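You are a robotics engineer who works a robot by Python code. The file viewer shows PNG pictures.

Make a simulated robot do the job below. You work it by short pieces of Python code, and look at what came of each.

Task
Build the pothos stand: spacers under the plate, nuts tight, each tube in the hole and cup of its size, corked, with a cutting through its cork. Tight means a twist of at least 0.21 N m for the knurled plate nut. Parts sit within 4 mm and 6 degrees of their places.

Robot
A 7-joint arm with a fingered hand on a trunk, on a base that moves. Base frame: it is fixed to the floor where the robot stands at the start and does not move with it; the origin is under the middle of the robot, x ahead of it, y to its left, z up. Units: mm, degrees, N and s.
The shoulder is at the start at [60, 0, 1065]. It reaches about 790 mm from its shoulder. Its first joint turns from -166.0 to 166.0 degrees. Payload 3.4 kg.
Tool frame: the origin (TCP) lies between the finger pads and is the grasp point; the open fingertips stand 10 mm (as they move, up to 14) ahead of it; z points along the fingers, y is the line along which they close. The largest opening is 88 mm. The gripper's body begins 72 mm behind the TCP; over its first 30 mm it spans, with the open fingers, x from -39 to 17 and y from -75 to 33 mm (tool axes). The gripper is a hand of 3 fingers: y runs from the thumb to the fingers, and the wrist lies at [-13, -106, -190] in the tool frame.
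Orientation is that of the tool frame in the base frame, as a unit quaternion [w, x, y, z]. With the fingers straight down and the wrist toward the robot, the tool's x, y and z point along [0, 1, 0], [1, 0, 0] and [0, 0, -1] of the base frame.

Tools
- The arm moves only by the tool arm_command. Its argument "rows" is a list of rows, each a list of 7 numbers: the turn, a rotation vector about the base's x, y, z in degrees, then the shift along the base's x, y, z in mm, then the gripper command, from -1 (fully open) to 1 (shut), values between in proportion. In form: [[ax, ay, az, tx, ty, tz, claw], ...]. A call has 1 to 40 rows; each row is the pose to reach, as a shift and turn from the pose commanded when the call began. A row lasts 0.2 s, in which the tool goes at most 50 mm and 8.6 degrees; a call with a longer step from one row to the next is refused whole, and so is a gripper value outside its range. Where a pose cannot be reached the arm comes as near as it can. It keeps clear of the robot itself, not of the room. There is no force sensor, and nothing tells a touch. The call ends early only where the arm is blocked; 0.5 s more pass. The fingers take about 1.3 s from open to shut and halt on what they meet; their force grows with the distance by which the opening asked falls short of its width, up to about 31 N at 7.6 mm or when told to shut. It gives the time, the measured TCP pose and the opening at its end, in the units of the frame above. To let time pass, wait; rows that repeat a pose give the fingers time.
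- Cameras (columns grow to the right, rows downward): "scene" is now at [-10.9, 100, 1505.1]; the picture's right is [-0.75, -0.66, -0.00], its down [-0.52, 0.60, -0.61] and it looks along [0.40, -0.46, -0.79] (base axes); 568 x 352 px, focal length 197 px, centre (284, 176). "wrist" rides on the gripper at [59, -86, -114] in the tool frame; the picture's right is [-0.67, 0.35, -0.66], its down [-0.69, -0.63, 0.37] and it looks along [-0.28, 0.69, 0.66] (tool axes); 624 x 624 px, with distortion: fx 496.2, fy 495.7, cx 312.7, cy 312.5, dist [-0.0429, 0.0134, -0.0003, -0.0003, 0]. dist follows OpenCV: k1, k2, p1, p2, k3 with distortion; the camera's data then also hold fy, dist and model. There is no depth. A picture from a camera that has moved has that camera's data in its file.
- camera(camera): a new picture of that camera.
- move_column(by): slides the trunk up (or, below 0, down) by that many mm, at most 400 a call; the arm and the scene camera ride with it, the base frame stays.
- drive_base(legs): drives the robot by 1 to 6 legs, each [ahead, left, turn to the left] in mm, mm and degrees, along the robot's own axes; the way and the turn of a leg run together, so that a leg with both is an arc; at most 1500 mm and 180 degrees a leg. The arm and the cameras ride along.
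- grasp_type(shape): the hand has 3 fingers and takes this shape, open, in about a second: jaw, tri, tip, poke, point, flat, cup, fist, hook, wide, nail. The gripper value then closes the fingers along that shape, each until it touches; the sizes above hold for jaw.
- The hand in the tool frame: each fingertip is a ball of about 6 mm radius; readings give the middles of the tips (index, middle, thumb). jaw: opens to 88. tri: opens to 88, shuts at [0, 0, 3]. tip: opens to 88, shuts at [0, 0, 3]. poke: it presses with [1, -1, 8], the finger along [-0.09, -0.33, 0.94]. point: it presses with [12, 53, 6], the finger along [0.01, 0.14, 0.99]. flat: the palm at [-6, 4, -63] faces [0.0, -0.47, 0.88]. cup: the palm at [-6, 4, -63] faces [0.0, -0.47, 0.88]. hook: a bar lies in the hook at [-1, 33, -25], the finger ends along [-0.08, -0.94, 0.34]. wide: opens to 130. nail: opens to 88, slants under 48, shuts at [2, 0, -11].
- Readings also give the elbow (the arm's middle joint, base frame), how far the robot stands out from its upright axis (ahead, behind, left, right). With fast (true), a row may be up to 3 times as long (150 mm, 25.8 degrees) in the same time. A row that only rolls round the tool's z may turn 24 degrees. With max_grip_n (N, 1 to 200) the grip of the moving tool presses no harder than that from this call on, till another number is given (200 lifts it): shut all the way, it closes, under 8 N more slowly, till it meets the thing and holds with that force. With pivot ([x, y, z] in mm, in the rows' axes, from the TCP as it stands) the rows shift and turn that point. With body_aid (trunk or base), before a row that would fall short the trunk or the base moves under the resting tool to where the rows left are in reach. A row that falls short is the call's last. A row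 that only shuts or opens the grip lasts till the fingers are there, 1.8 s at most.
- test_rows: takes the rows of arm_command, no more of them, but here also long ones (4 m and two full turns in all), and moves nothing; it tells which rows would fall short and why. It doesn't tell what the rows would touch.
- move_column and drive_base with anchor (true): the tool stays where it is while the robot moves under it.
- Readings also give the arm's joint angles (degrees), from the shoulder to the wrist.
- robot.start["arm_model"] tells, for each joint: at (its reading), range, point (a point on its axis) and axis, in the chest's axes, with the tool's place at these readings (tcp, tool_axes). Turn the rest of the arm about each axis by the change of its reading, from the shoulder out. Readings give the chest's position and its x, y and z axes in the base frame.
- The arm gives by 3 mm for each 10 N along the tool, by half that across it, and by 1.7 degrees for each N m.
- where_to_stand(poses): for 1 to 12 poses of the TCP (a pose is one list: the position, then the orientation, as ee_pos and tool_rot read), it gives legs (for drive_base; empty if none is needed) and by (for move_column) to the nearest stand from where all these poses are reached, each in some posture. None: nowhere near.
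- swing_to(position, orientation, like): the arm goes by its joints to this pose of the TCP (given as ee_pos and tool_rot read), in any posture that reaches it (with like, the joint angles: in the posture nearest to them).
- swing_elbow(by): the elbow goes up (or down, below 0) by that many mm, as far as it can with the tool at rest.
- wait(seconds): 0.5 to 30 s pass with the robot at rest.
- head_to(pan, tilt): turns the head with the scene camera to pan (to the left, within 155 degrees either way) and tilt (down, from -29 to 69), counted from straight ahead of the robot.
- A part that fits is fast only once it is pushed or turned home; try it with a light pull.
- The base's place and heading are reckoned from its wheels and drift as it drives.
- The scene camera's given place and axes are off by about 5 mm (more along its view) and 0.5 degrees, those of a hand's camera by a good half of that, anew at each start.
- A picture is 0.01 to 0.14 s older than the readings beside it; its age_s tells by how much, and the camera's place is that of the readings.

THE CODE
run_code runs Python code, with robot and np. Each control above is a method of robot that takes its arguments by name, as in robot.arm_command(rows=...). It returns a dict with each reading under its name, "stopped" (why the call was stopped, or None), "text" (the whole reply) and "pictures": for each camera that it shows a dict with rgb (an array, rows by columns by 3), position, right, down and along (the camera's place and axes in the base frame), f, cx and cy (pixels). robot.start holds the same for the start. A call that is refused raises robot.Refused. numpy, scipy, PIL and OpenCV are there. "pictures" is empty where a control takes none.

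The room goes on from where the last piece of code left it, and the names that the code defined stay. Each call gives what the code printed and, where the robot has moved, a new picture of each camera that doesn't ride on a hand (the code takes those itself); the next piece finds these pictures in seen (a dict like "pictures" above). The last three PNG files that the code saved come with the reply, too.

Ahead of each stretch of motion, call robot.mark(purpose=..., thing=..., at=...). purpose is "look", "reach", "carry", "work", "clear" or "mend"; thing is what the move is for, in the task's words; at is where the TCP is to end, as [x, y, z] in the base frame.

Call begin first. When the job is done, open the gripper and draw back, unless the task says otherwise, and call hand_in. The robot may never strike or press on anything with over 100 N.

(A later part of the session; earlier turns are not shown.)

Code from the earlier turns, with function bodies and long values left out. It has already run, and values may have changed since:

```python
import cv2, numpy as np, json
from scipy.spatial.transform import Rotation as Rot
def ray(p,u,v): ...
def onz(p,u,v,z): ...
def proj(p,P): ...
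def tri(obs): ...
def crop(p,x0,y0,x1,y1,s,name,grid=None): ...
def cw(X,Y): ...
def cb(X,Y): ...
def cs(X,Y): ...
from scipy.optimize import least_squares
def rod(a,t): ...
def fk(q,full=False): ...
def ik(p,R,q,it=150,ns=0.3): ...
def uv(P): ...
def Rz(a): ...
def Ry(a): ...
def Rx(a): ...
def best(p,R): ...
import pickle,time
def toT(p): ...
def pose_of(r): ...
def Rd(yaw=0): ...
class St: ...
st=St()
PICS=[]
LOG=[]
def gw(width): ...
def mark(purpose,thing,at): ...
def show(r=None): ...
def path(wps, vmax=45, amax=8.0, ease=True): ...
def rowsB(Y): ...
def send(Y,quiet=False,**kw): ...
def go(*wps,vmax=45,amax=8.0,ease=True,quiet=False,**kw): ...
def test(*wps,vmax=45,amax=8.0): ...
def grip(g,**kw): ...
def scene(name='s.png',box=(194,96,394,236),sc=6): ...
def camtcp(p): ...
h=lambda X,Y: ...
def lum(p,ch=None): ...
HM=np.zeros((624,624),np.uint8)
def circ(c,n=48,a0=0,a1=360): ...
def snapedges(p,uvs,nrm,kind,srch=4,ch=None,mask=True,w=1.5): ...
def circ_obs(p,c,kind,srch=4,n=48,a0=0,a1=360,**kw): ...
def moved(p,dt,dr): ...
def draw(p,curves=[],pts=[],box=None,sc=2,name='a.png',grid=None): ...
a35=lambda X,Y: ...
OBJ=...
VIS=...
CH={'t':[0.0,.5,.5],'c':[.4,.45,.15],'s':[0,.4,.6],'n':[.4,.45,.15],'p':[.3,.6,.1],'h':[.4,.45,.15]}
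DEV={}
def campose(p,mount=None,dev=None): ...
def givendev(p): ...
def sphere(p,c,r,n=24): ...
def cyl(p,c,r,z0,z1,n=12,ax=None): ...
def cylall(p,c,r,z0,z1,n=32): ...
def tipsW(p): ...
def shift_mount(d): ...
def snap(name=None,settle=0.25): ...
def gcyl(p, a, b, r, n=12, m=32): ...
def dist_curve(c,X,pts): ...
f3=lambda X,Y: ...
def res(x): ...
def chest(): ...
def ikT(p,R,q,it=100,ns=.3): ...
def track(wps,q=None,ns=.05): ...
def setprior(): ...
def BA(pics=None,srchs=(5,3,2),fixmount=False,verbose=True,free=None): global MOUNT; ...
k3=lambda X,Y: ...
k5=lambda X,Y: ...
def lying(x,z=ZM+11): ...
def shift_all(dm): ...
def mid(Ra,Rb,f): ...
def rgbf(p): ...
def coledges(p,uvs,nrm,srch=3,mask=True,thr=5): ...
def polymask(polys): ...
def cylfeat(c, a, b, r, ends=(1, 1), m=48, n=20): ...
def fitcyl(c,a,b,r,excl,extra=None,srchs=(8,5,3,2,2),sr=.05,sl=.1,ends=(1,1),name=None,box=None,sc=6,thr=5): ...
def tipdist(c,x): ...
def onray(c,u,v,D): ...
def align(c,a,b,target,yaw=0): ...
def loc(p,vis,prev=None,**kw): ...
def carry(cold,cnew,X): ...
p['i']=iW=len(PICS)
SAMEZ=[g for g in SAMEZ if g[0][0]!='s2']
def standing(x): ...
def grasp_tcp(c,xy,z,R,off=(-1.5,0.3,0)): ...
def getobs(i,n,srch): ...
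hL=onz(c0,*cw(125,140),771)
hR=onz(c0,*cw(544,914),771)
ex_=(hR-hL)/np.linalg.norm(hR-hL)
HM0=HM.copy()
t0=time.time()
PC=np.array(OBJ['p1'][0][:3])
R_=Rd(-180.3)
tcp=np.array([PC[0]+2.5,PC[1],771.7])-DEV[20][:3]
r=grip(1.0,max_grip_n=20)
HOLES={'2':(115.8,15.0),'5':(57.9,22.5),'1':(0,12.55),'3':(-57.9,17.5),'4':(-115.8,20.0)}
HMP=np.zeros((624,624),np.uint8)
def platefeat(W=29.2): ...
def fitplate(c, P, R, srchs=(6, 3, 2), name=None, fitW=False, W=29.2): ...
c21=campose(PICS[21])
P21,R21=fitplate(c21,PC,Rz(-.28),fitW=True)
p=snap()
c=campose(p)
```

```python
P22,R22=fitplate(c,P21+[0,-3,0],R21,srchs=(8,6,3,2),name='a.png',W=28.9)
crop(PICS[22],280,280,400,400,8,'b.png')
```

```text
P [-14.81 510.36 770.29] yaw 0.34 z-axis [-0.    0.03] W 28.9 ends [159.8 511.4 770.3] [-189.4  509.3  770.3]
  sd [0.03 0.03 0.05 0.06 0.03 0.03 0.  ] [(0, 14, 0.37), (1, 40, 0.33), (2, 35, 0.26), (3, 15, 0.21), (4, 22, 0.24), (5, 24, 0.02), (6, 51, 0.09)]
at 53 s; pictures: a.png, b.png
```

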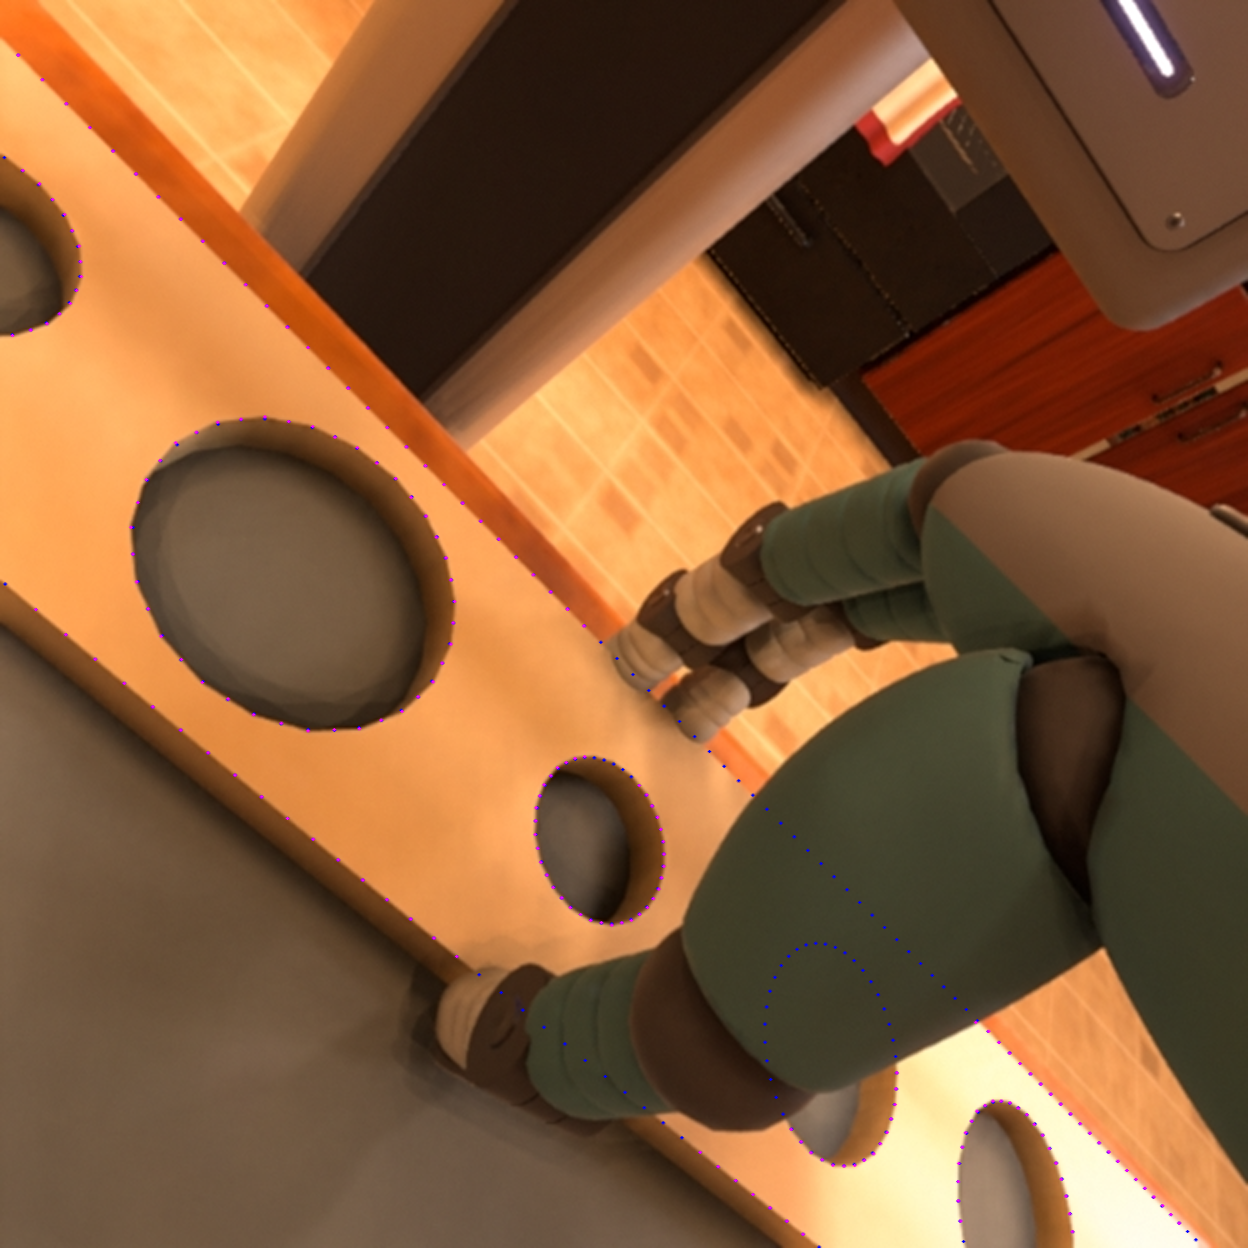

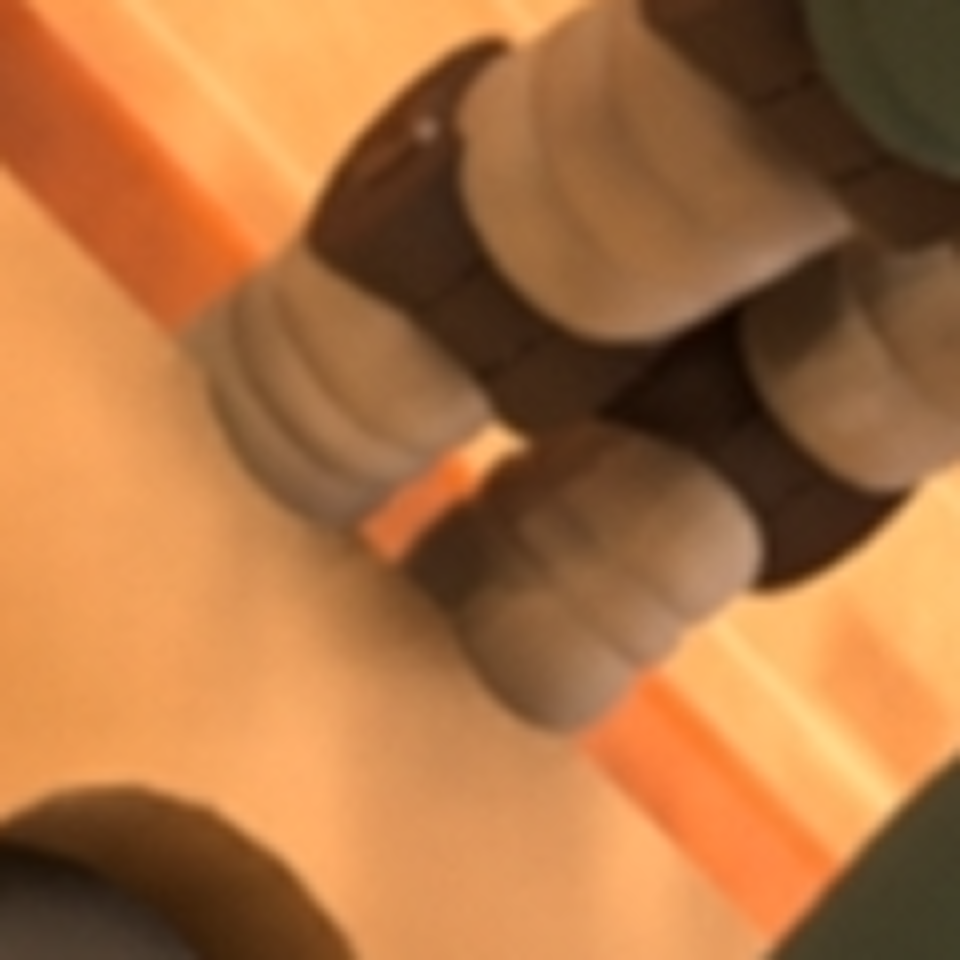

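```python
mark('carry','plate',(103,765,850))
go((st.p+[0,0,30],st.R),vmax=12)
cprev=c; p=snap(); DEV[p['i']]=DEV[21].copy(); c=campose(p)
Pn=carry(cprev,c,P22)[0]; Rn=c['Rt']@cprev['Rt'].T@R22
P23,R23=fitplate(c,Pn,Rn,srchs=(10,8,6,3,2),name='a.png',W=28.9); print(tipsW(c).round(1))
wp=[((-15,520,870),Rd(-178)),((0,580,910),Rd(-140)),((40,680,912),Rd(-70)),((85,750,905),Rd(-15)),((103,765,893),Rd(-.7))]
T=track(wp); print(T.round()[::2]); test(*wp)
```

```text
t 54.7 p [-11.1 514.6 800.8] dp [ 1.3  1.4 -0.5] dR [0.06 0.1  0.13] w 50.2 q [ 20.  67.  55.  94. 146. -80.  45.] stop None
pic 23 given dev [1.22 0.84 0.46 0.04 0.02 0.06]
P [-14.97 511.26 800.29] yaw -0.4 z-axis [0.34 0.49] W 28.9 ends [159.6 510.  799.3] [-189.6  512.5  801.3]
  sd [0.03 0.04 0.05 0.07 0.03 0.03 0.  ] [(0, 12, 0.38), (1, 37, 0.34), (2, 37, 0.38), (3, 17, 0.21), (4, 21, 0.22), (5, 23, 0.08), (6, 32, 0.08)]
[[ -6.9 479.2 798.8]
 [-20.8 478.9 798.2]
 [-11.2 543.9 798.3]]
[[  22.   66.   59.   94.  146.  -83.   47.    0.]
 [  22.   64.   68.   88.  144.  -98.   43.    0.]
 [  17.   65.   68.   82.  137. -107.   29.    0.]
 [  13.   64.   65.   78.  130. -110.   12.    0.]
 [  10.   62.   61.   77.  123. -109.   -5.    0.]
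 [   9.   59.   58.   78.  117. -105.  -21.    0.]
 [  10.   55.   56.   82.  111.  -98.  -35.    0.]
 [  13.   52.   55.   87.  105.  -89.  -48.    0.]
 [  18.   50.   56.   91.   99.  -79.  -61.    0.]
 [  24.   49.   57.   94.   94.  -67.  -74.    0.]
 [  31.   50.   59.   95.   90.  -56.  -89.    0.]
 [  37.   53.   61.   94.   90.  -45. -109.    0.]
 [  41.   58.   63.   91.   93.  -39. -126.    0.]]
every row is in reach
fingertips at the last pose, as now bent (base frame): [[701.0, -398.0, 891.0], [695.0, -411.0, 891.0], [639.0, -377.0, 891.0]]
at 55 s; pictures: scene, a.png
```

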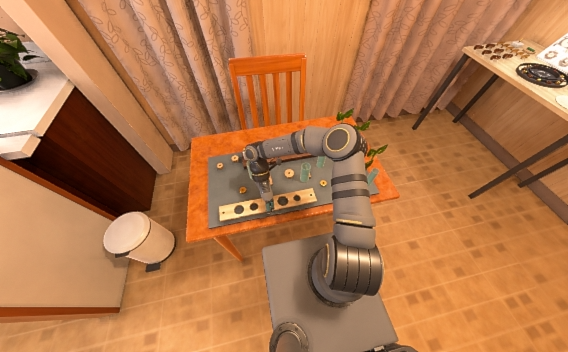

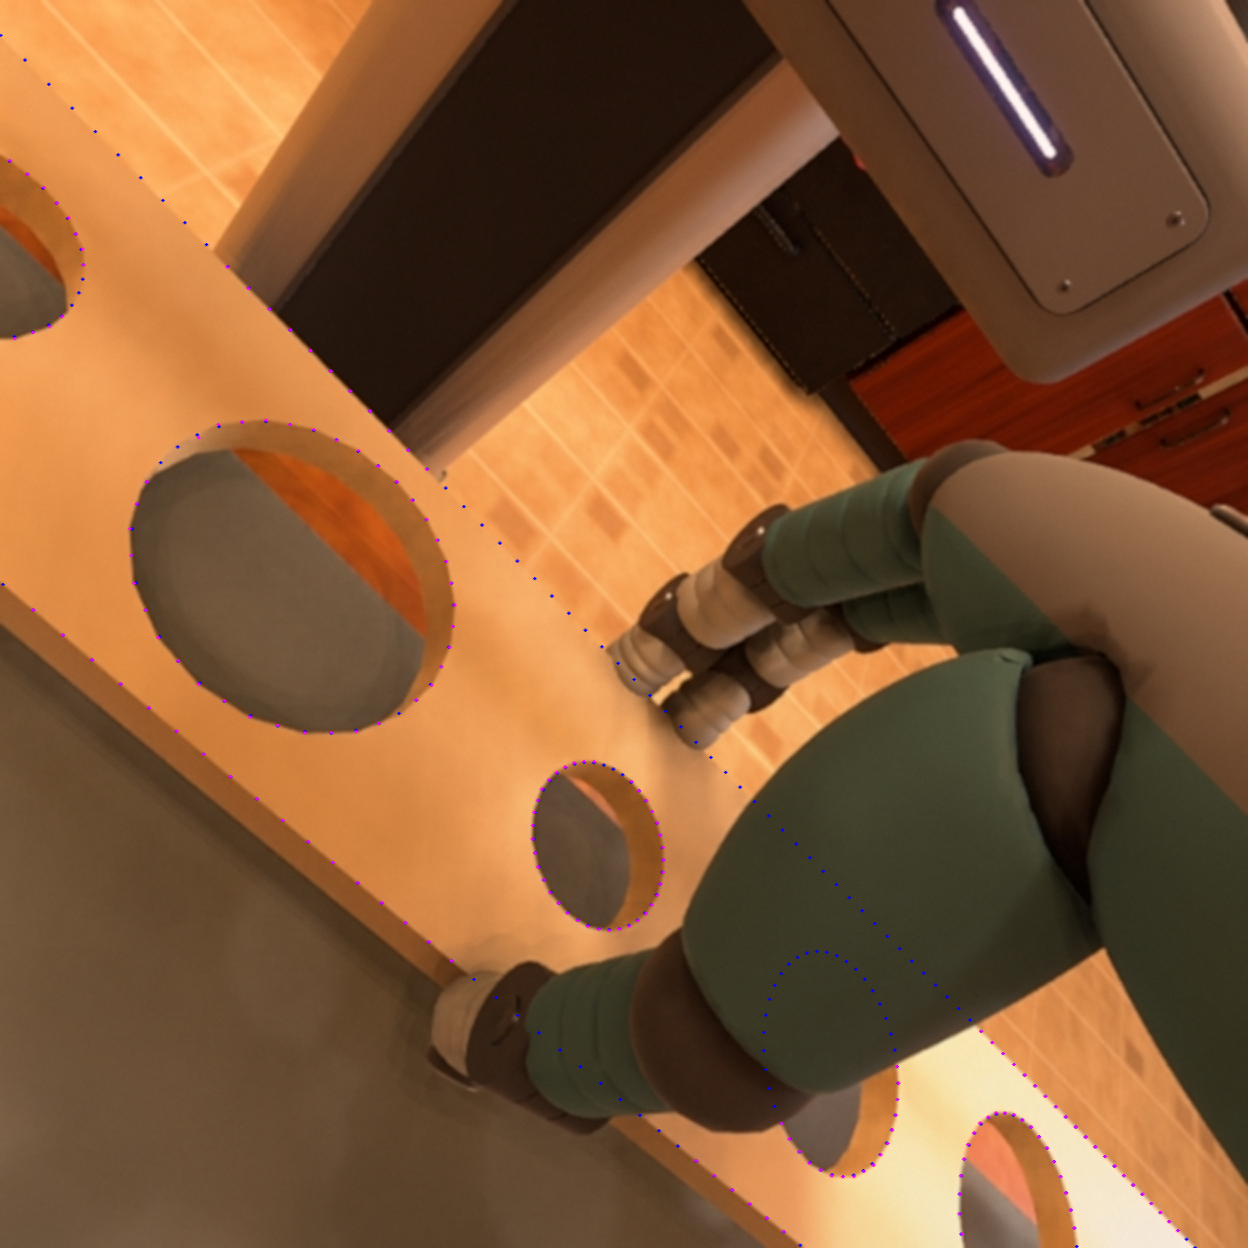

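```python
rL=np.array(OBJ['rL'][0][:2]); rR=np.array(OBJ['rR'][0][:2]); SC=(rL+rR)/2; syaw=np.degrees(np.arctan2(*(rR-rL)[::-1])); print(SC,syaw,np.linalg.norm(rR-rL))
def platepose(c,P,R,z,d=(0,0),dyaw=0,tilt=0):
    Rg=Ry(tilt)@Rz(180+syaw+dyaw); Rf=Rg@R.T
    tn=np.r_[SC+d,z]-Rf@(P-c['t']); return st.p+(tn-c['t']),Rf@st.R
pp,RR=platepose(c,P23,R23,886); print(pp)
wp=[((-13,516,875),Rd(-179)),((0,580,912),Rd(-140)),((40,680,914),Rd(-70)),((85,750,905),Rd(-15)),(pp,RR)]
r=go(*wp,amax=7); print(r['fingertips'])
cprev=c; p=snap(settle=.5); DEV[p['i']]=np.r_[givendev(p)[:3]/3+(p['tp']-p['cp'])/3,givendev(p)[3:]/2]; c=campose(p)
Pn=carry(cprev,c,P23)[0]; Rn=c['Rt']@cprev['Rt'].T@R23
P24,R24=fitplate(c,Pn,Rn,srchs=(10,8,6,3,2),W=28.9)
draw(c,[circ(OBJ[n][0],24) for n in ['cup2','cup5','cup1','cup3','cup4']]+[P24+platefeat(28.9)[0][:200]@R24.T],name='a.png')
S3=scene('b.png',(224,116,344,186),10)
```

```text
[102.87236624 765.39555072] -0.731899434209055 349.31394249613703
[ 98.94197648 763.73597719 887.0414698 ]
t 60.9 p [ 99.5 766.4 888.2] dp [0.6 2.6 1.2] dR [ 0.11 -0.09  0.21] w 48.6 q [  40.   59.   62.   90.   93.  -39. -126.] stop None
[[5.0, 33.8, 2.8], [-8.9, 34.2, 3.4], [-0.3, -31.2, 1.7]]
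pic 24 given dev [0.15 3.61 1.28 0.28 0.1  0.09]
P [102.75 767.55 886.55] yaw 179.94 z-axis [0.29 0.36] W 28.9 ends [-71.8 767.7 887.4] [277.4 767.4 885.7]
  sd [0.03 0.03 0.05 0.07 0.03 0.03 0.  ] [(0, 14, 0.4), (1, 34, 0.42), (2, 29, 0.38), (3, 15, 0.2), (4, 22, 0.25), (5, 17, 0.05), (6, 48, 0.08)]
at 61 s; pictures: scene, a.png, b.png
```

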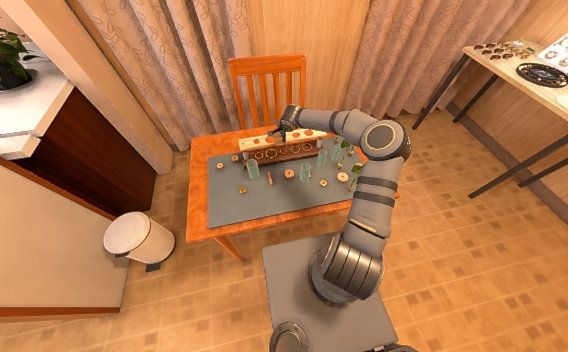

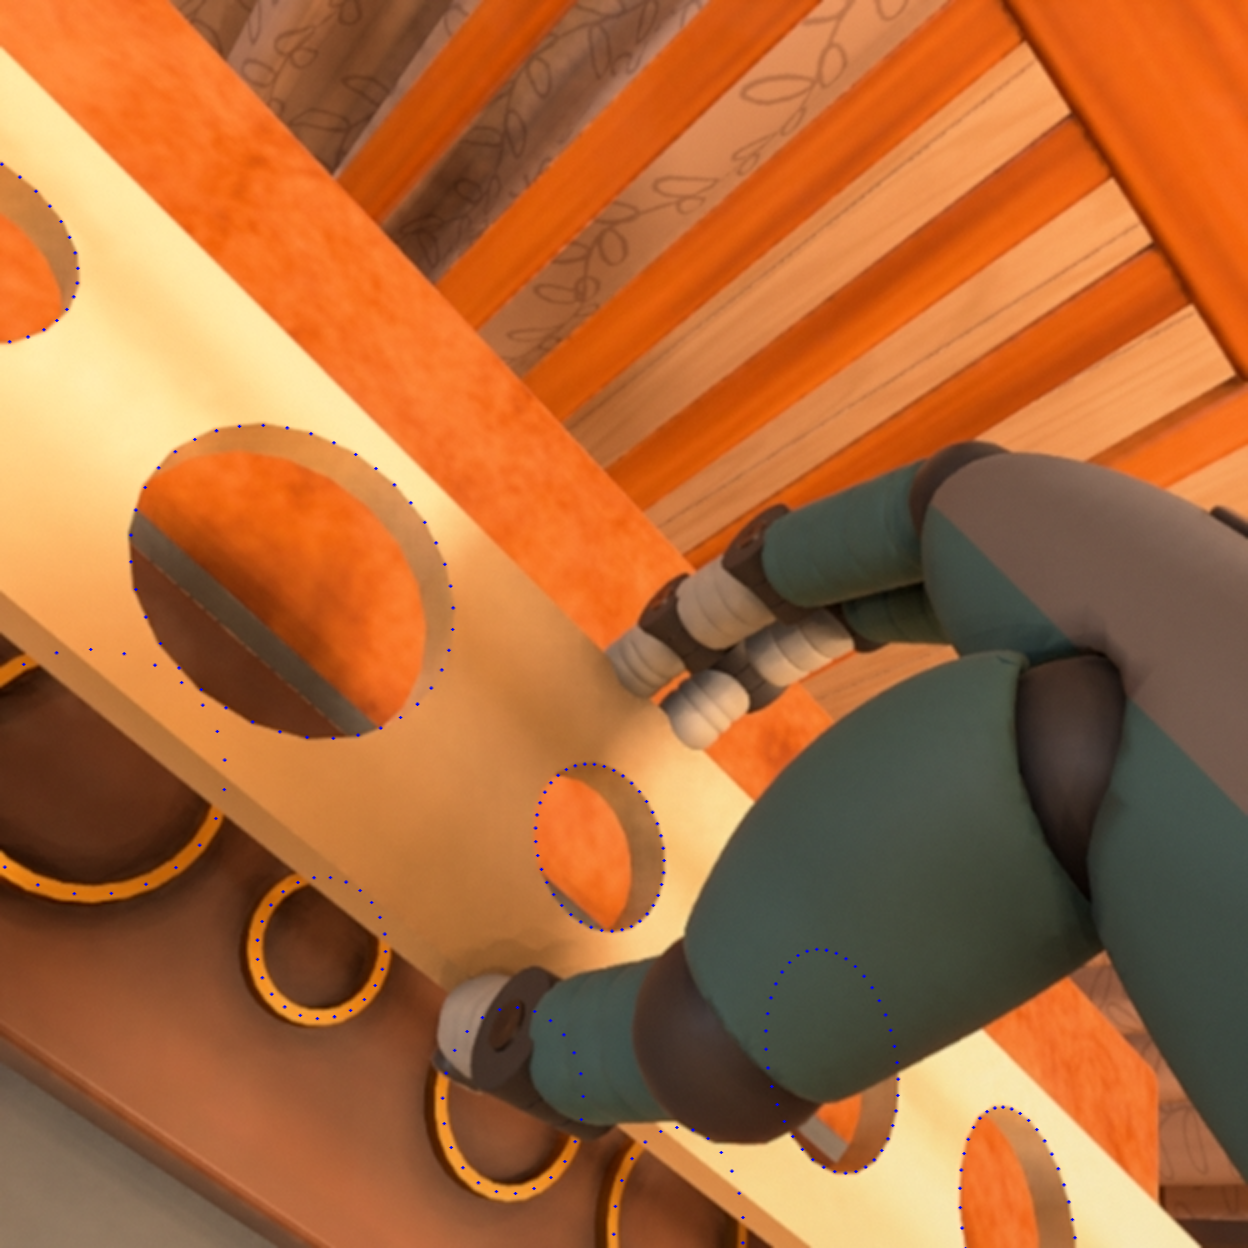

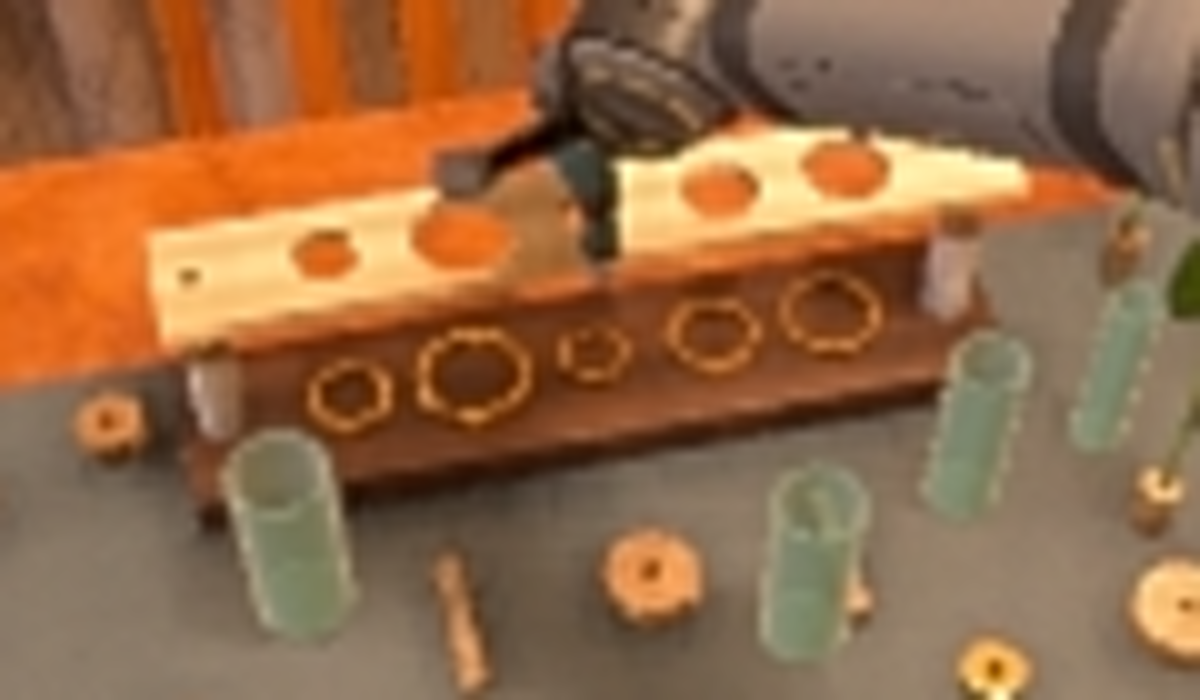

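```python
_getobs2=getobs
def getobs(i,n,srch):
    global HM
    p=PICS[i]; HM=p.get('mask',HM0)
    D,E,N=_getobs2(i,n,srch); HM=HM0
    if 'occ' in p and not n.startswith('p'):
        P,R=p['occ']; c=OBJ[n][0]; X=(np.array(c[:3])+c[3]*D-P)@R; o=(campose(p)['position']-P)@R
        ok=np.ones(len(X),bool)
        for z in (0,-8):
            t=(z-o[2])/(X[:,2]-o[2]); Y=o+t[:,None]*(X-o); ok&=~((np.abs(Y[:,1])<30.5)&(np.abs(Y[:,0])<193)&(t<1)&(t>0))
        D,E,N=D[ok],E[ok],N[ok]
    return D,E,N
HMQ=np.zeros((624,624),np.uint8)
cv2.fillPoly(HMQ,[np.array([(624,245),(500,215),(460,222),(380,250),(335,275),(300,300),(285,345),(300,385),(345,400),(338,462),(305,478),(245,480),(212,495),(210,535),(295,572),(405,578),(545,478),(624,620)])],1)
def locplate(p,P,R,prev=None,name=None):
    p['mask']=HMQ; p['occ']=(P,R); c_=campose(p)
    c=loc(p,['cup5','cup1','cup3','cup4'],p['i'])
    P=carry(c_,c,P)[0]; R=c['Rt']@c_['Rt'].T@R
    P,R=fitplate(c,P,R,srchs=(3,2),W=28.9)
    bot=P-8*R[:,2]; print('L err',((bot+174.65*R[:,0])[:2]-rL).round(2),'R err',((bot-174.65*R[:,0])[:2]-rR).round(2),'bottom z',(bot+174.65*R[:,0])[2].round(1),(bot-174.65*R[:,0])[2].round(1))
    if name: draw(c,[circ(OBJ[n][0],24) for n in ['cup5','cup1','cup3','cup4']]+[P+platefeat(28.9)[0][:200]@R.T],name=name)
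    return c,P,R
c,P24,R24=locplate(PICS[24],P24,R24,name='a.png')
```

```text
dev 24 [0.57 2.14 0.92 0.14 0.05 0.08] given [0.15 3.61 1.28 0.28 0.1  0.09]
cup5 [ 45.  765.9 795.4  24.5]  [(24, 17, 0.27)]
cup1 [103.  765.2 795.5  14.4]  [(24, 36, 0.25)]
cup3 [160.9 764.6 795.4  19.4]  [(24, 26, 0.19)]
cup4 [218.8 763.8 795.5  21.9]  [(24, 8, 0.19)]
P [103.07 767.61 886.65] yaw 179.97 z-axis [0.28 0.36] W 28.9 ends [-71.5 767.7 887.5] [277.7 767.5 885.8]
  sd [0.03 0.03 0.05 0.07 0.03 0.03 0.  ] [(0, 14, 0.41), (1, 34, 0.42), (2, 29, 0.37), (3, 15, 0.2), (4, 22, 0.25), (5, 17, 0.05), (6, 48, 0.09)]
L err [0.15 0.03] R err [0.16 4.3 ] bottom z 879.5 877.8
at 61 s; pictures: a.png
```

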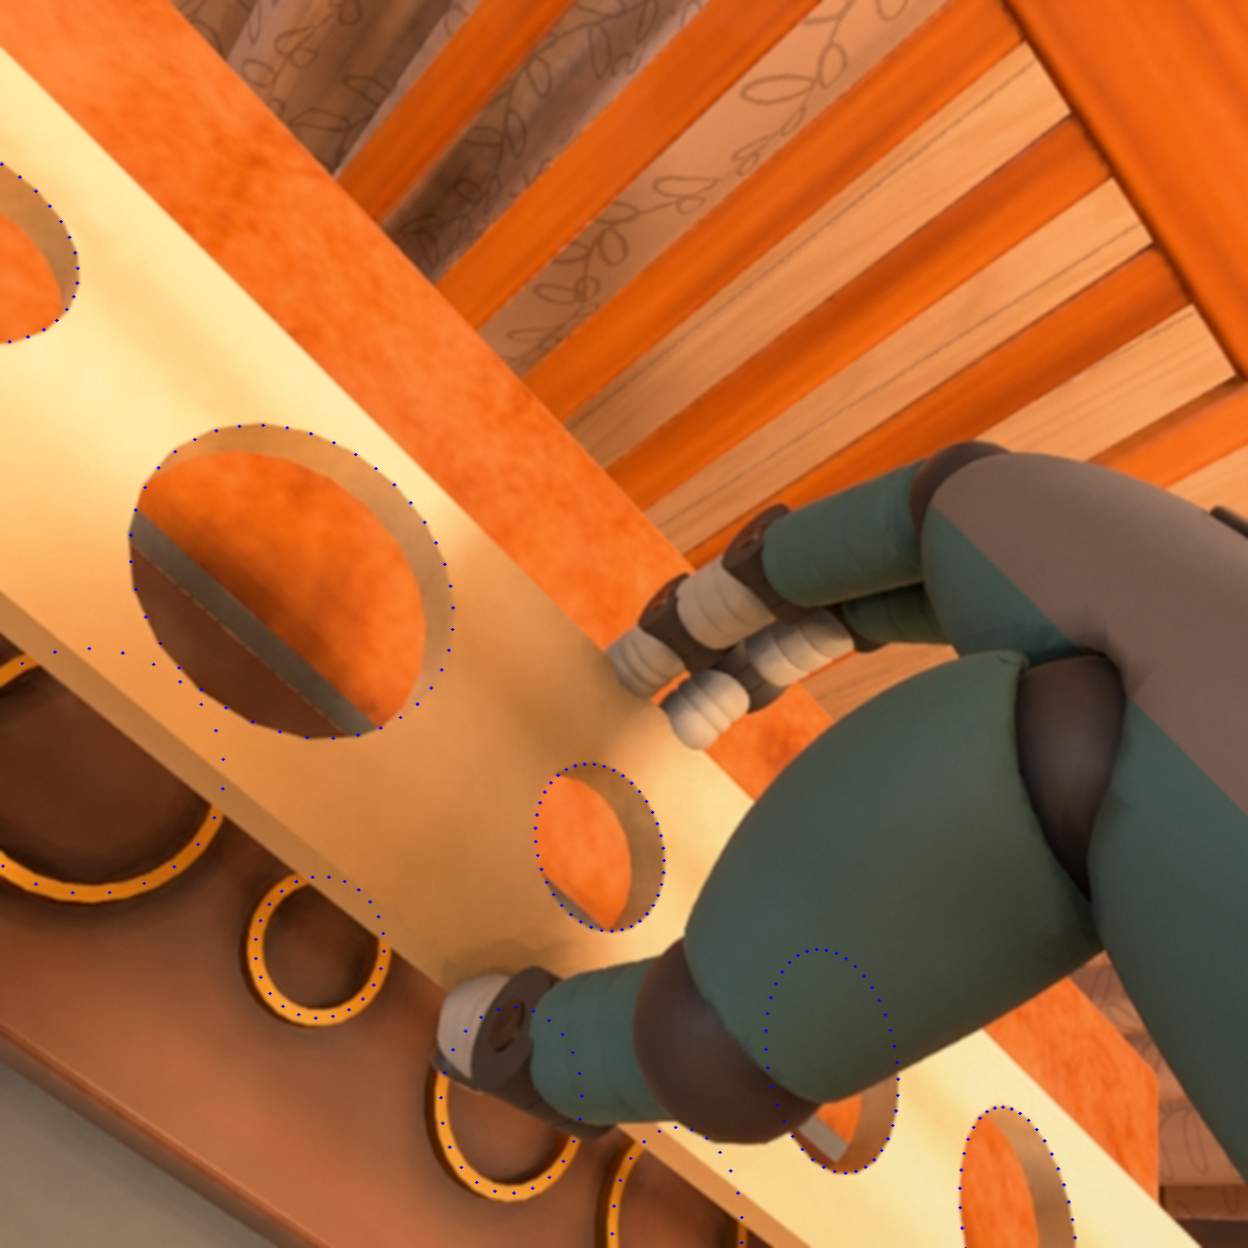

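```python
def step_plate(c,P,R,z,name=None,vmax=8,**kw):
    pp,RR=platepose(c,P,R,z,**kw); go((pp,RR),vmax=vmax)
    p=snap(settle=.4); DEV[p['i']]=DEV[c['i']].copy(); cn=campose(p)
    Pn=carry(c,cn,P)[0]; Rn=cn['Rt']@c['Rt'].T@R
    Pn,Rn=fitplate(cn,Pn,Rn,srchs=(8,5,3),W=28.9)
    return locplate(p,Pn,Rn,name=name)
c,Pp,Rp=step_plate(c,P24,R24,875.5)
```

```text
t 61.6 p [ 99.4 763.5 877. ] dp [0.7 2.  1.1] dR [-0.32  0.1   0.24] w 48.6 q [  40.   59.   61.   91.   90.  -38. -123.] stop None
pic 25 given dev [ 1.3   2.9   1.66 -0.15  0.29  0.24]
P [102.88 765.4  875.5 ] yaw 179.42 z-axis [-0.05  0.03] W 28.9 ends [-71.7 767.2 875.3] [277.5 763.6 875.6]
  sd [0.03 0.03 0.05 0.07 0.03 0.03 0.  ] [(0, 13, 0.37), (1, 35, 0.31), (2, 33, 0.24), (3, 15, 0.22), (4, 22, 0.26), (5, 18, 0.05), (6, 48, 0.06)]
dev 25 [ 0.55  1.49  0.61 -0.07  0.14  0.23] given [ 1.3   2.9   1.66 -0.15  0.29  0.24]
cup5 [ 45.  765.9 795.4  24.5]  [(25, 16, 0.35)]
cup1 [103.  765.2 795.5  14.4]  [(25, 28, 0.23)]
cup3 [160.9 764.6 795.4  19.4]  [(25, 20, 0.25)]
cup4 [218.8 763.8 795.5  21.9]  [(25, 8, 0.16)]
P [102.86 764.75 875.18] yaw 179.58 z-axis [0.05 0.24] W 28.9 ends [-71.7 766.  875.3] [277.5 763.5 875. ]
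  sd [0.03 0.03 0.05 0.07 0.03 0.03 0.  ] [(0, 13, 0.36), (1, 34, 0.32), (2, 33, 0.23), (3, 15, 0.22), (4, 22, 0.26), (5, 18, 0.06), (6, 48, 0.06)]
L err [-0.03 -1.63] R err [-0.02  0.28] bottom z 867.3 867.0
at 62 s; pictures: scene
```

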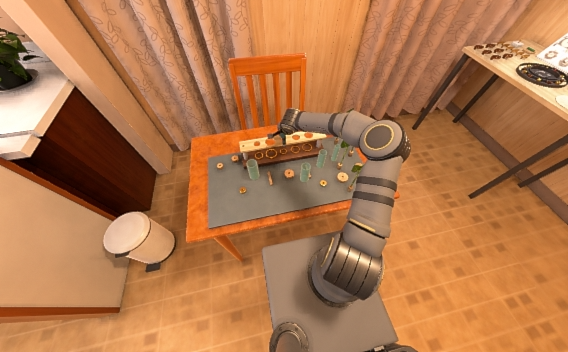

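```python
p=PICS[25]; p['sig']=5
c2_,P_,R_=locplate(p,Pp,Rp)
p['sig']=2
c,Pp,Rp=locplate(p,P_,R_,name='a.png')
```

```text
dev 25 [ 0.67  1.4   0.92 -0.09  0.3   0.35] given [ 1.3   2.9   1.66 -0.15  0.29  0.24]
cup5 [ 45.  765.9 795.4  24.5]  [(25, 15, 0.25)]
cup1 [103.  765.2 795.5  14.4]  [(25, 26, 0.22)]
cup3 [160.9 764.6 795.4  19.4]  [(25, 20, 0.19)]
cup4 [218.8 763.8 795.5  21.9]  [(25, 6, 0.18)]
P [102.97 764.67 875.48] yaw 179.7 z-axis [0.2  0.26] W 28.9 ends [-71.6 765.6 876.1] [277.6 763.7 874.9]
  sd [0.03 0.03 0.05 0.07 0.03 0.03 0.  ] [(0, 13, 0.36), (1, 34, 0.32), (2, 33, 0.23), (3, 15, 0.23), (4, 22, 0.26), (5, 18, 0.06), (6, 48, 0.06)]
L err [ 0.06 -2.08] R err [0.07 0.55] bottom z 868.1 866.9
dev 25 [ 0.55  1.48  0.63 -0.08  0.16  0.28] given [ 1.3   2.9   1.66 -0.15  0.29  0.24]
cup5 [ 45.  765.9 795.4  24.5]  [(25, 15, 0.28)]
cup1 [103.  765.2 795.5  14.4]  [(25, 26, 0.22)]
cup3 [160.9 764.6 795.4  19.4]  [(25, 20, 0.21)]
cup4 [218.8 763.8 795.5  21.9]  [(25, 6, 0.18)]
P [102.86 764.74 875.2 ] yaw 179.63 z-axis [0.07 0.25] W 28.9 ends [-71.7 765.9 875.4] [277.5 763.6 875. ]
  sd [0.03 0.03 0.05 0.07 0.03 0.03 0.  ] [(0, 13, 0.36), (1, 34, 0.32), (2, 33, 0.23), (3, 15, 0.23), (4, 22, 0.26), (5, 18, 0.06), (6, 48, 0.06)]
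L err [-0.02 -1.79] R err [-0.02  0.42] bottom z 867.4 867.0
at 62 s; pictures: a.png
```

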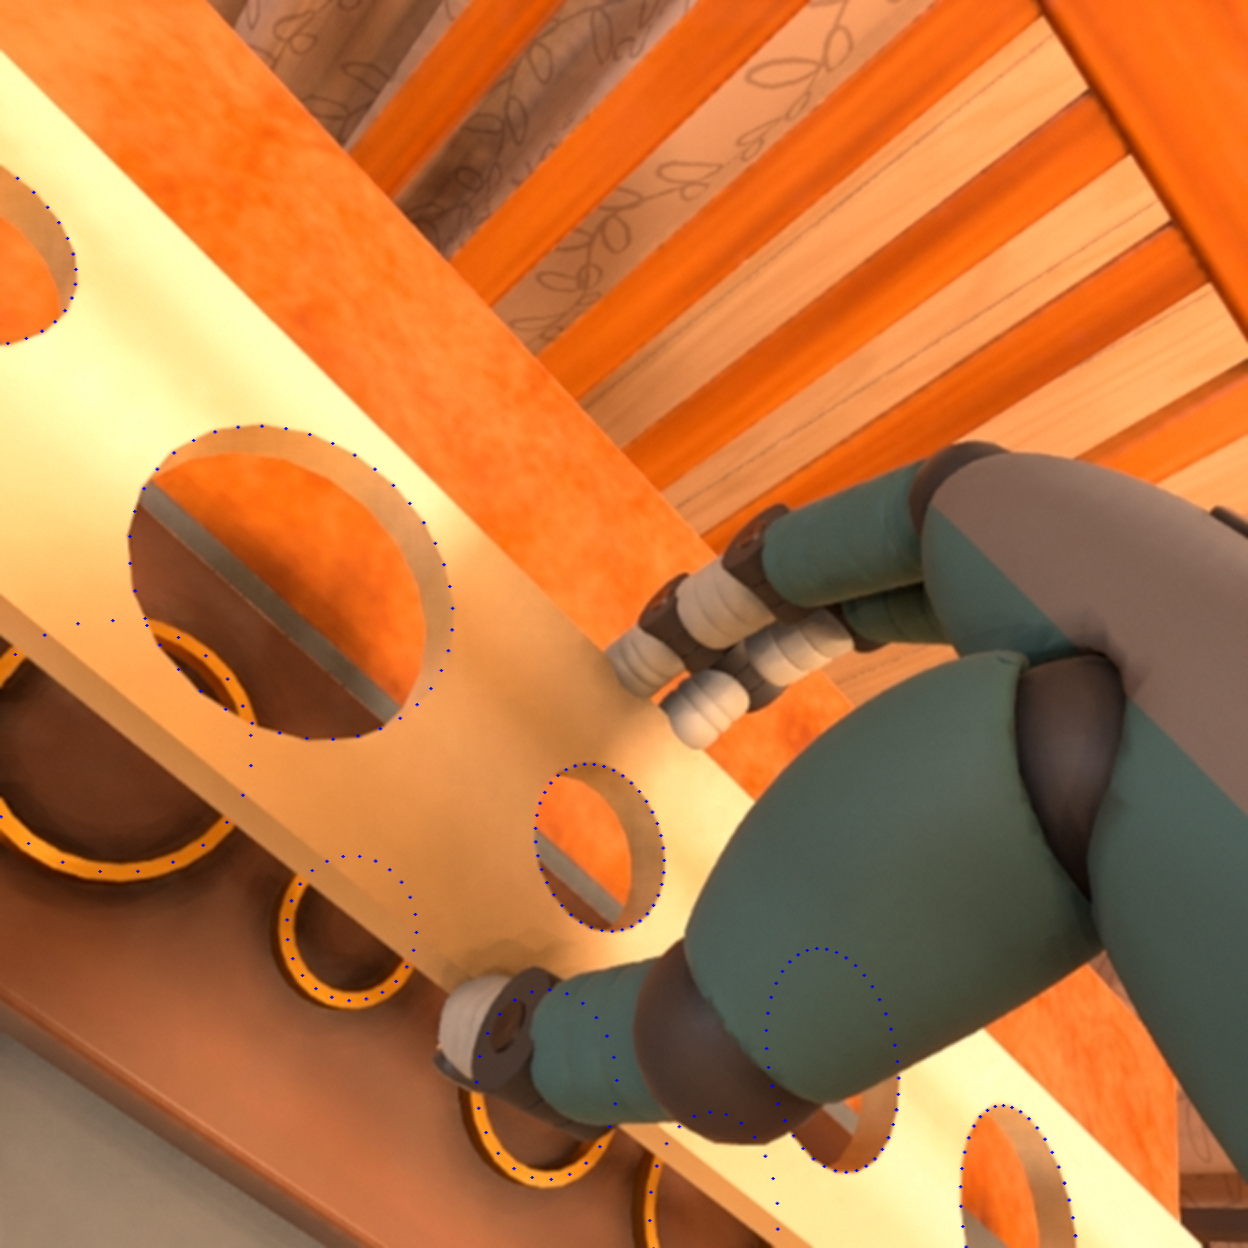

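```python
c,Pp,Rp=step_plate(c,Pp,Rp,873.8)
```

```text
t 62.2 p [ 98.4 762.9 875.3] dp [-0.3  0.6  0.9] dR [ 0.01  0.19 -0.06] w 48.7 q [  39.   59.   60.   92.   89.  -38. -121.] stop None
pic 26 given dev [0.01 2.16 1.11 0.16 0.34 0.17]
P [102.51 765.2  873.73] yaw 178.57 z-axis [ 0.02 -0.12] W 28.9 ends [-72.  769.6 873.8] [277.1 760.8 873.7]
  sd [0.03 0.03 0.05 0.06 0.03 0.03 0.  ] [(0, 14, 0.49), (1, 34, 0.33), (2, 28, 0.27), (3, 15, 0.18), (4, 21, 0.23), (5, 18, 0.06), (6, 47, 0.06)]
dev 26 [0.18 0.93 0.27 0.08 0.18 0.14] given [0.01 2.16 1.11 0.16 0.34 0.17]
cup5 [ 45.  765.9 795.4  24.5]  [(26, 16, 0.28)]
cup1 [103.  765.2 795.5  14.4]  [(26, 28, 0.22)]
cup3 [160.9 764.6 795.4  19.4]  [(26, 20, 0.2)]
cup4 [218.8 763.8 795.5  21.9]  [(26, 5, 0.14)]
P [102.15 764.65 873.38] yaw 178.43 z-axis [ 0.04 -0.28] W 28.9 ends [-72.4 769.4 873.5] [276.7 759.9 873.2]
  sd [0.03 0.03 0.05 0.06 0.03 0.03 0.  ] [(0, 14, 0.49), (1, 33, 0.32), (2, 28, 0.25), (3, 15, 0.17), (4, 21, 0.23), (5, 18, 0.07), (6, 48, 0.06)]
L err [-0.67  1.84] R err [-0.79 -3.25] bottom z 865.5 865.2
at 62 s; pictures: scene
```

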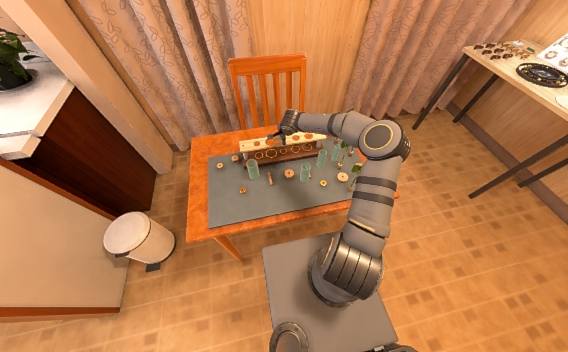

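```python
for k in range(6):
    time.sleep(.15)
    q=toT(robot.camera(camera='wrist')['pictures']['wrist'])
    cc={k_:v for k_,v in c.items() if k_[0]!='L'}; cc['rgb']=q['rgb']
    fitplate(cc,Pp,Rp,srchs=(6,3,2),W=28.9)
print(LOG[-1][2]); print(LOG[-2][2])
```

```text
P [102.15 764.66 873.37] yaw 178.44 z-axis [ 0.04 -0.29] W 28.9 ends [-72.4 769.4 873.5] [276.7 759.9 873.2]
  sd [0.03 0.03 0.05 0.06 0.03 0.03 0.  ] [(0, 14, 0.41), (1, 33, 0.35), (2, 29, 0.24), (3, 15, 0.18), (4, 21, 0.24), (5, 18, 0.06), (6, 48, 0.05)]
P [102.15 764.65 873.38] yaw 178.43 z-axis [ 0.04 -0.28] W 28.9 ends [-72.4 769.4 873.5] [276.7 759.9 873.2]
  sd [0.03 0.03 0.05 0.06 0.03 0.03 0.  ] [(0, 14, 0.51), (1, 32, 0.35), (2, 29, 0.27), (3, 15, 0.19), (4, 21, 0.22), (5, 18, 0.05), (6, 48, 0.06)]
P [102.15 764.65 873.38] yaw 178.44 z-axis [ 0.05 -0.29] W 28.9 ends [-72.4 769.4 873.5] [276.7 759.9 873.2]
  sd [0.03 0.03 0.05 0.06 0.03 0.03 0.  ] [(0, 14, 0.47), (1, 33, 0.37), (2, 29, 0.24), (3, 15, 0.17), (4, 21, 0.23), (5, 18, 0.07), (6, 48, 0.06)]
P [102.14 764.66 873.36] yaw 178.43 z-axis [ 0.04 -0.3 ] W 28.9 ends [-72.4 769.4 873.5] [276.7 759.9 873.2]
  sd [0.03 0.03 0.05 0.06 0.03 0.03 0.  ] [(0, 14, 0.38), (1, 34, 0.32), (2, 29, 0.2), (3, 15, 0.17), (4, 21, 0.26), (5, 18, 0.07), (6, 48, 0.05)]
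P [102.13 764.67 873.35] yaw 178.44 z-axis [ 0.04 -0.33] W 28.9 ends [-72.4 769.4 873.5] [276.7 759.9 873.2]
  sd [0.03 0.03 0.05 0.06 0.03 0.03 0.  ] [(0, 14, 0.41), (1, 34, 0.34), (2, 32, 0.19), (3, 15, 0.22), (4, 21, 0.29), (5, 19, 0.06), (6, 48, 0.06)]
P [102.14 764.66 873.36] yaw 178.43 z-axis [ 0.04 -0.3 ] W 28.9 ends [-72.4 769.4 873.5] [276.7 759.9 873.2]
  sd [0.03 0.03 0.05 0.06 0.03 0.03 0.  ] [(0, 14, 0.4), (1, 33, 0.32), (2, 29, 0.24), (3, 15, 0.18), (4, 21, 0.27), (5, 18, 0.05), (6, 48, 0.05)]
clock: 62.2
ee_pos: [666.6, -383.8, 875.3]
tool_rot: [0.0, 0.84, 0.542, 0.002]
grip_width: 48.7
shape: jaw
fingertips: [[5.0, 33.8, 2.8], [-9.0, 34.4, 2.9], [0.0, -30.5, 2.4]]
joint angles: [39.4, 59.0, 60.0, 91.5, 89.0, -37.7, -120.6]
elbow: [275.8, -383.2, 1183.8]
joints allow a turn about the tool's z of: [90.0, -20.0]
trunk travel left (down, up): [-538.0, 52.0]
robot x, y, heading: [90.8, -167.6, -23.4]
stands out: [674.0, 269.0, 276.0, 277.0]
chest position: [90.5, -167.2, 1063.8]
chest axes: [[0.9168, -0.3994, -0.0001], [0.3994, 0.9168, -0.0004], [0.0003, 0.0003, 1.0]]
head pan, tilt: [-12.0, 55.9]
clock: 61.6
ee_pos: [666.8, -385.0, 877.0]
tool_rot: [-0.004, 0.837, 0.547, -0.001]
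grip_width: 48.6
shape: jaw
fingertips: [[5.0, 33.8, 2.8], [-9.8, 35.0, 2.6], [-0.3, -31.2, 1.7]]
joint angles: [39.7, 59.3, 60.6, 91.0, 90.3, -38.1, -122.7]
elbow: [278.2, -386.5, 1182.0]
joints allow a turn about the tool's z of: [90.0, -20.0]
trunk travel left (down, up): [-538.0, 52.0]
robot x, y, heading: [90.8, -167.6, -23.4]
stands out: [675.0, 269.0, 276.0, 277.0]
chest position: [90.5, -167.3, 1063.8]
chest axes: [[0.9168, -0.3994, -0.0001], [0.3994, 0.9168, -0.0003], [0.0003, 0.0003, 1.0]]
head pan, tilt: [-12.0, 55.9]
at 62 s; pictures: none, as the robot has not moved
```

```python
def plate_go(c,P,R,pivotL,target,tilt,dyaw,vmax=4):
    # move so that the left (or right) end hole's lower rim goes to target, with the given tilt (left end low) and extra yaw
    yaw=np.degrees(np.arctan2(R[1,0],R[0,0]))+dyaw
    Rg=Rz(yaw)@Ry(tilt); Rf=Rg@R.T
    e=P-8*R[:,2]+(174.65 if pivotL else -174.65)*R[:,0]
    tn=np.array(target)-Rf@(e-c['t']); return st.p+(tn-c['t']),Rf@st.R
def remeasure(c,P,R,name=None):
    p=snap(settle=.4); p['sig']=2; DEV[p['i']]=DEV[c['i']].copy(); cn=campose(p)
    Pn=carry(c,cn,P)[0]; Rn=cn['Rt']@c['Rt'].T@R
    import io,contextlib
    with contextlib.redirect_stdout(io.StringIO()):
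        Pn,Rn=fitplate(cn,Pn,Rn,srchs=(10,8,5,3),W=28.9)
    c,P,R=locplate(p,Pn,Rn,name=name)
    print('in hand',(c['Rt'].T@(P-c['t'])).round(2),np.degrees(Rot.from_matrix(c['Rt'].T@R@np.diag([1,-1,-1])).as_rotvec()).round(2))
    return c,P,R
pp,RR=plate_go(c,Pp,Rp,True,[*rL,865.8],1.3,0.5); print(pp-st.p)
go((pp,RR),vmax=2,amax=.5)
c,Pp,Rp=remeasure(c,Pp,Rp)
```

```text
[ 0.45799459 -0.293883    4.31630711]
t 63.3 p [ 99.3 764.6 879.8] dp [0.2 2.6 1. ] dR [-0.09  0.14  0.11] w 48.8 q [  39.   59.   60.   91.   90.  -39. -122.] stop None
pic 27 given dev [2.35 2.79 0.66 0.1  0.29 0.16]
dev 27 [1.04 2.17 0.09 0.06 0.17 0.19] given [2.35 2.79 0.66 0.1  0.29 0.16]
cup5 [ 45.  765.9 795.4  24.5]  [(27, 13, 0.26)]
cup1 [103.  765.2 795.5  14.4]  [(27, 26, 0.19)]
cup3 [160.9 764.6 795.4  19.4]  [(27, 21, 0.21)]
cup4 [218.8 763.8 795.5  21.9]  [(27, 6, 0.25)]
P [103.46 765.54 877.54] yaw 178.97 z-axis [-1.19 -0.01] W 28.9 ends [-71.1 768.7 873.9] [278.  762.4 881.2]
  sd [0.03 0.03 0.05 0.07 0.03 0.03 0.  ] [(0, 14, 0.49), (1, 35, 0.31), (2, 32, 0.34), (3, 15, 0.23), (4, 21, 0.21), (5, 17, 0.05), (6, 47, 0.05)]
L err [0.82 1.06] R err [ 0.7  -0.78] bottom z 865.9 873.2
in hand [-3.2   1.49  1.38] [-0.13 -0.    0.03]
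at 63 s; pictures: scene
```

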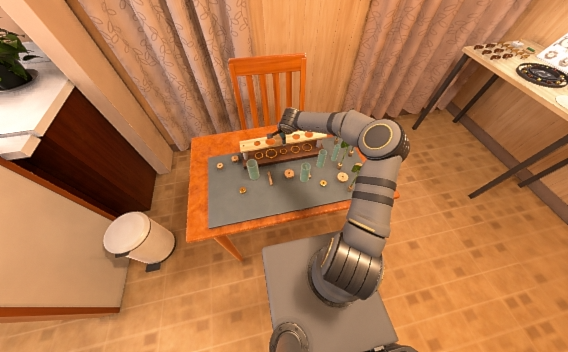

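```python
go((st.p+[-0.3,-0.3,-6],st.R),vmax=2)
c,Pp,Rp=remeasure(c,Pp,Rp)
```

```text
t 64.7 p [ 99.8 762.2 872.9] dp [0.9 0.6 0.1] dR [-0.09  0.14  0.11] w 48.8 q [  39.   59.   60.   91.   89.  -38. -121.] stop None
pic 28 given dev [0.97 2.53 1.37 0.06 0.31 0.16]
dev 28 [1.12 1.51 0.25 0.03 0.17 0.19] given [0.97 2.53 1.37 0.06 0.31 0.16]
cup5 [ 45.  765.9 795.4  24.5]  [(28, 14, 0.28)]
cup1 [103.  765.2 795.5  14.4]  [(28, 26, 0.19)]
cup3 [160.9 764.6 795.4  19.4]  [(28, 19, 0.23)]
cup4 [218.8 763.8 795.5  21.9]  [(28, 6, 0.24)]
P [103.24 764.58 871.69] yaw 178.96 z-axis [-1.24  0.03] W 28.9 ends [-71.3 767.7 867.9] [277.8 761.4 875.5]
  sd [0.03 0.03 0.05 0.06 0.03 0.03 0.  ] [(0, 14, 0.39), (1, 35, 0.32), (2, 32, 0.3), (3, 15, 0.23), (4, 21, 0.23), (5, 17, 0.07), (6, 47, 0.06)]
L err [0.6  0.12] R err [ 0.48 -1.76] bottom z 859.9 867.5
in hand [-3.19  1.49  1.39] [-0.12 -0.06  0.03]
at 65 s; pictures: scene
```

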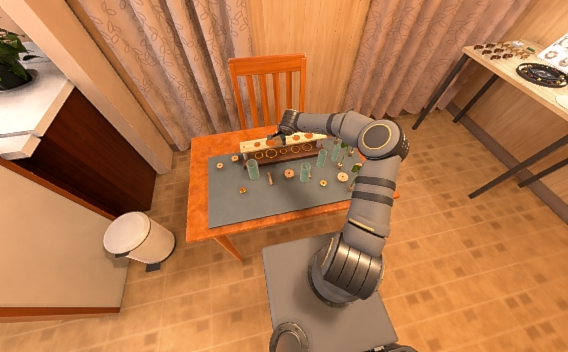

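```python
R1=Rz(.3)@st.R
go((st.p+[-0.4,0.8,-1.2],R1),(st.p+[-0.4,0.8,-5],Ry(.6)@R1),(st.p+[-0.4,0.8,-9],Ry(1.24)@R1),vmax=1.8,amax=.5)
c,Pp,Rp=remeasure(c,Pp,Rp)
S3=scene('b.png',(224,116,344,186),10)
```

```text
t 66.3 p [ 99.9 764.2 864.8] dp [1.5 1.7 1. ] dR [ 0.24 -0.21 -0.1 ] w 48.8 q [  38.   60.   59.   91.   88.  -37. -120.] stop None
pic 29 given dev [-0.07  2.35  1.72  0.26 -0.13 -0.05]
dev 29 [ 1.05  1.69  1.17  0.14 -0.06 -0.01] given [-0.07  2.35  1.72  0.26 -0.13 -0.05]
cup5 [ 45.  765.9 795.4  24.5]  [(29, 13, 0.23)]
cup1 [103.  765.2 795.5  14.4]  [(29, 20, 0.23)]
cup3 [160.9 764.6 795.4  19.4]  [(29, 18, 0.18)]
P [102.73 765.55 863.55] yaw 179.06 z-axis [-0.35 -0.08] W 28.9 ends [-71.8 768.4 862.5] [277.3 762.7 864.6]
  sd [0.03 0.03 0.05 0.06 0.03 0.03 0.  ] [(0, 14, 0.39), (1, 35, 0.38), (2, 35, 0.35), (3, 15, 0.16), (4, 21, 0.29), (5, 17, 0.05), (6, 49, 0.09)]
L err [-0.08  0.8 ] R err [-0.12 -0.47] bottom z 854.5 856.6
in hand [-3.18  1.47  1.4 ] [-0.13 -0.18  0.04]
at 66 s; pictures: scene, b.png
```

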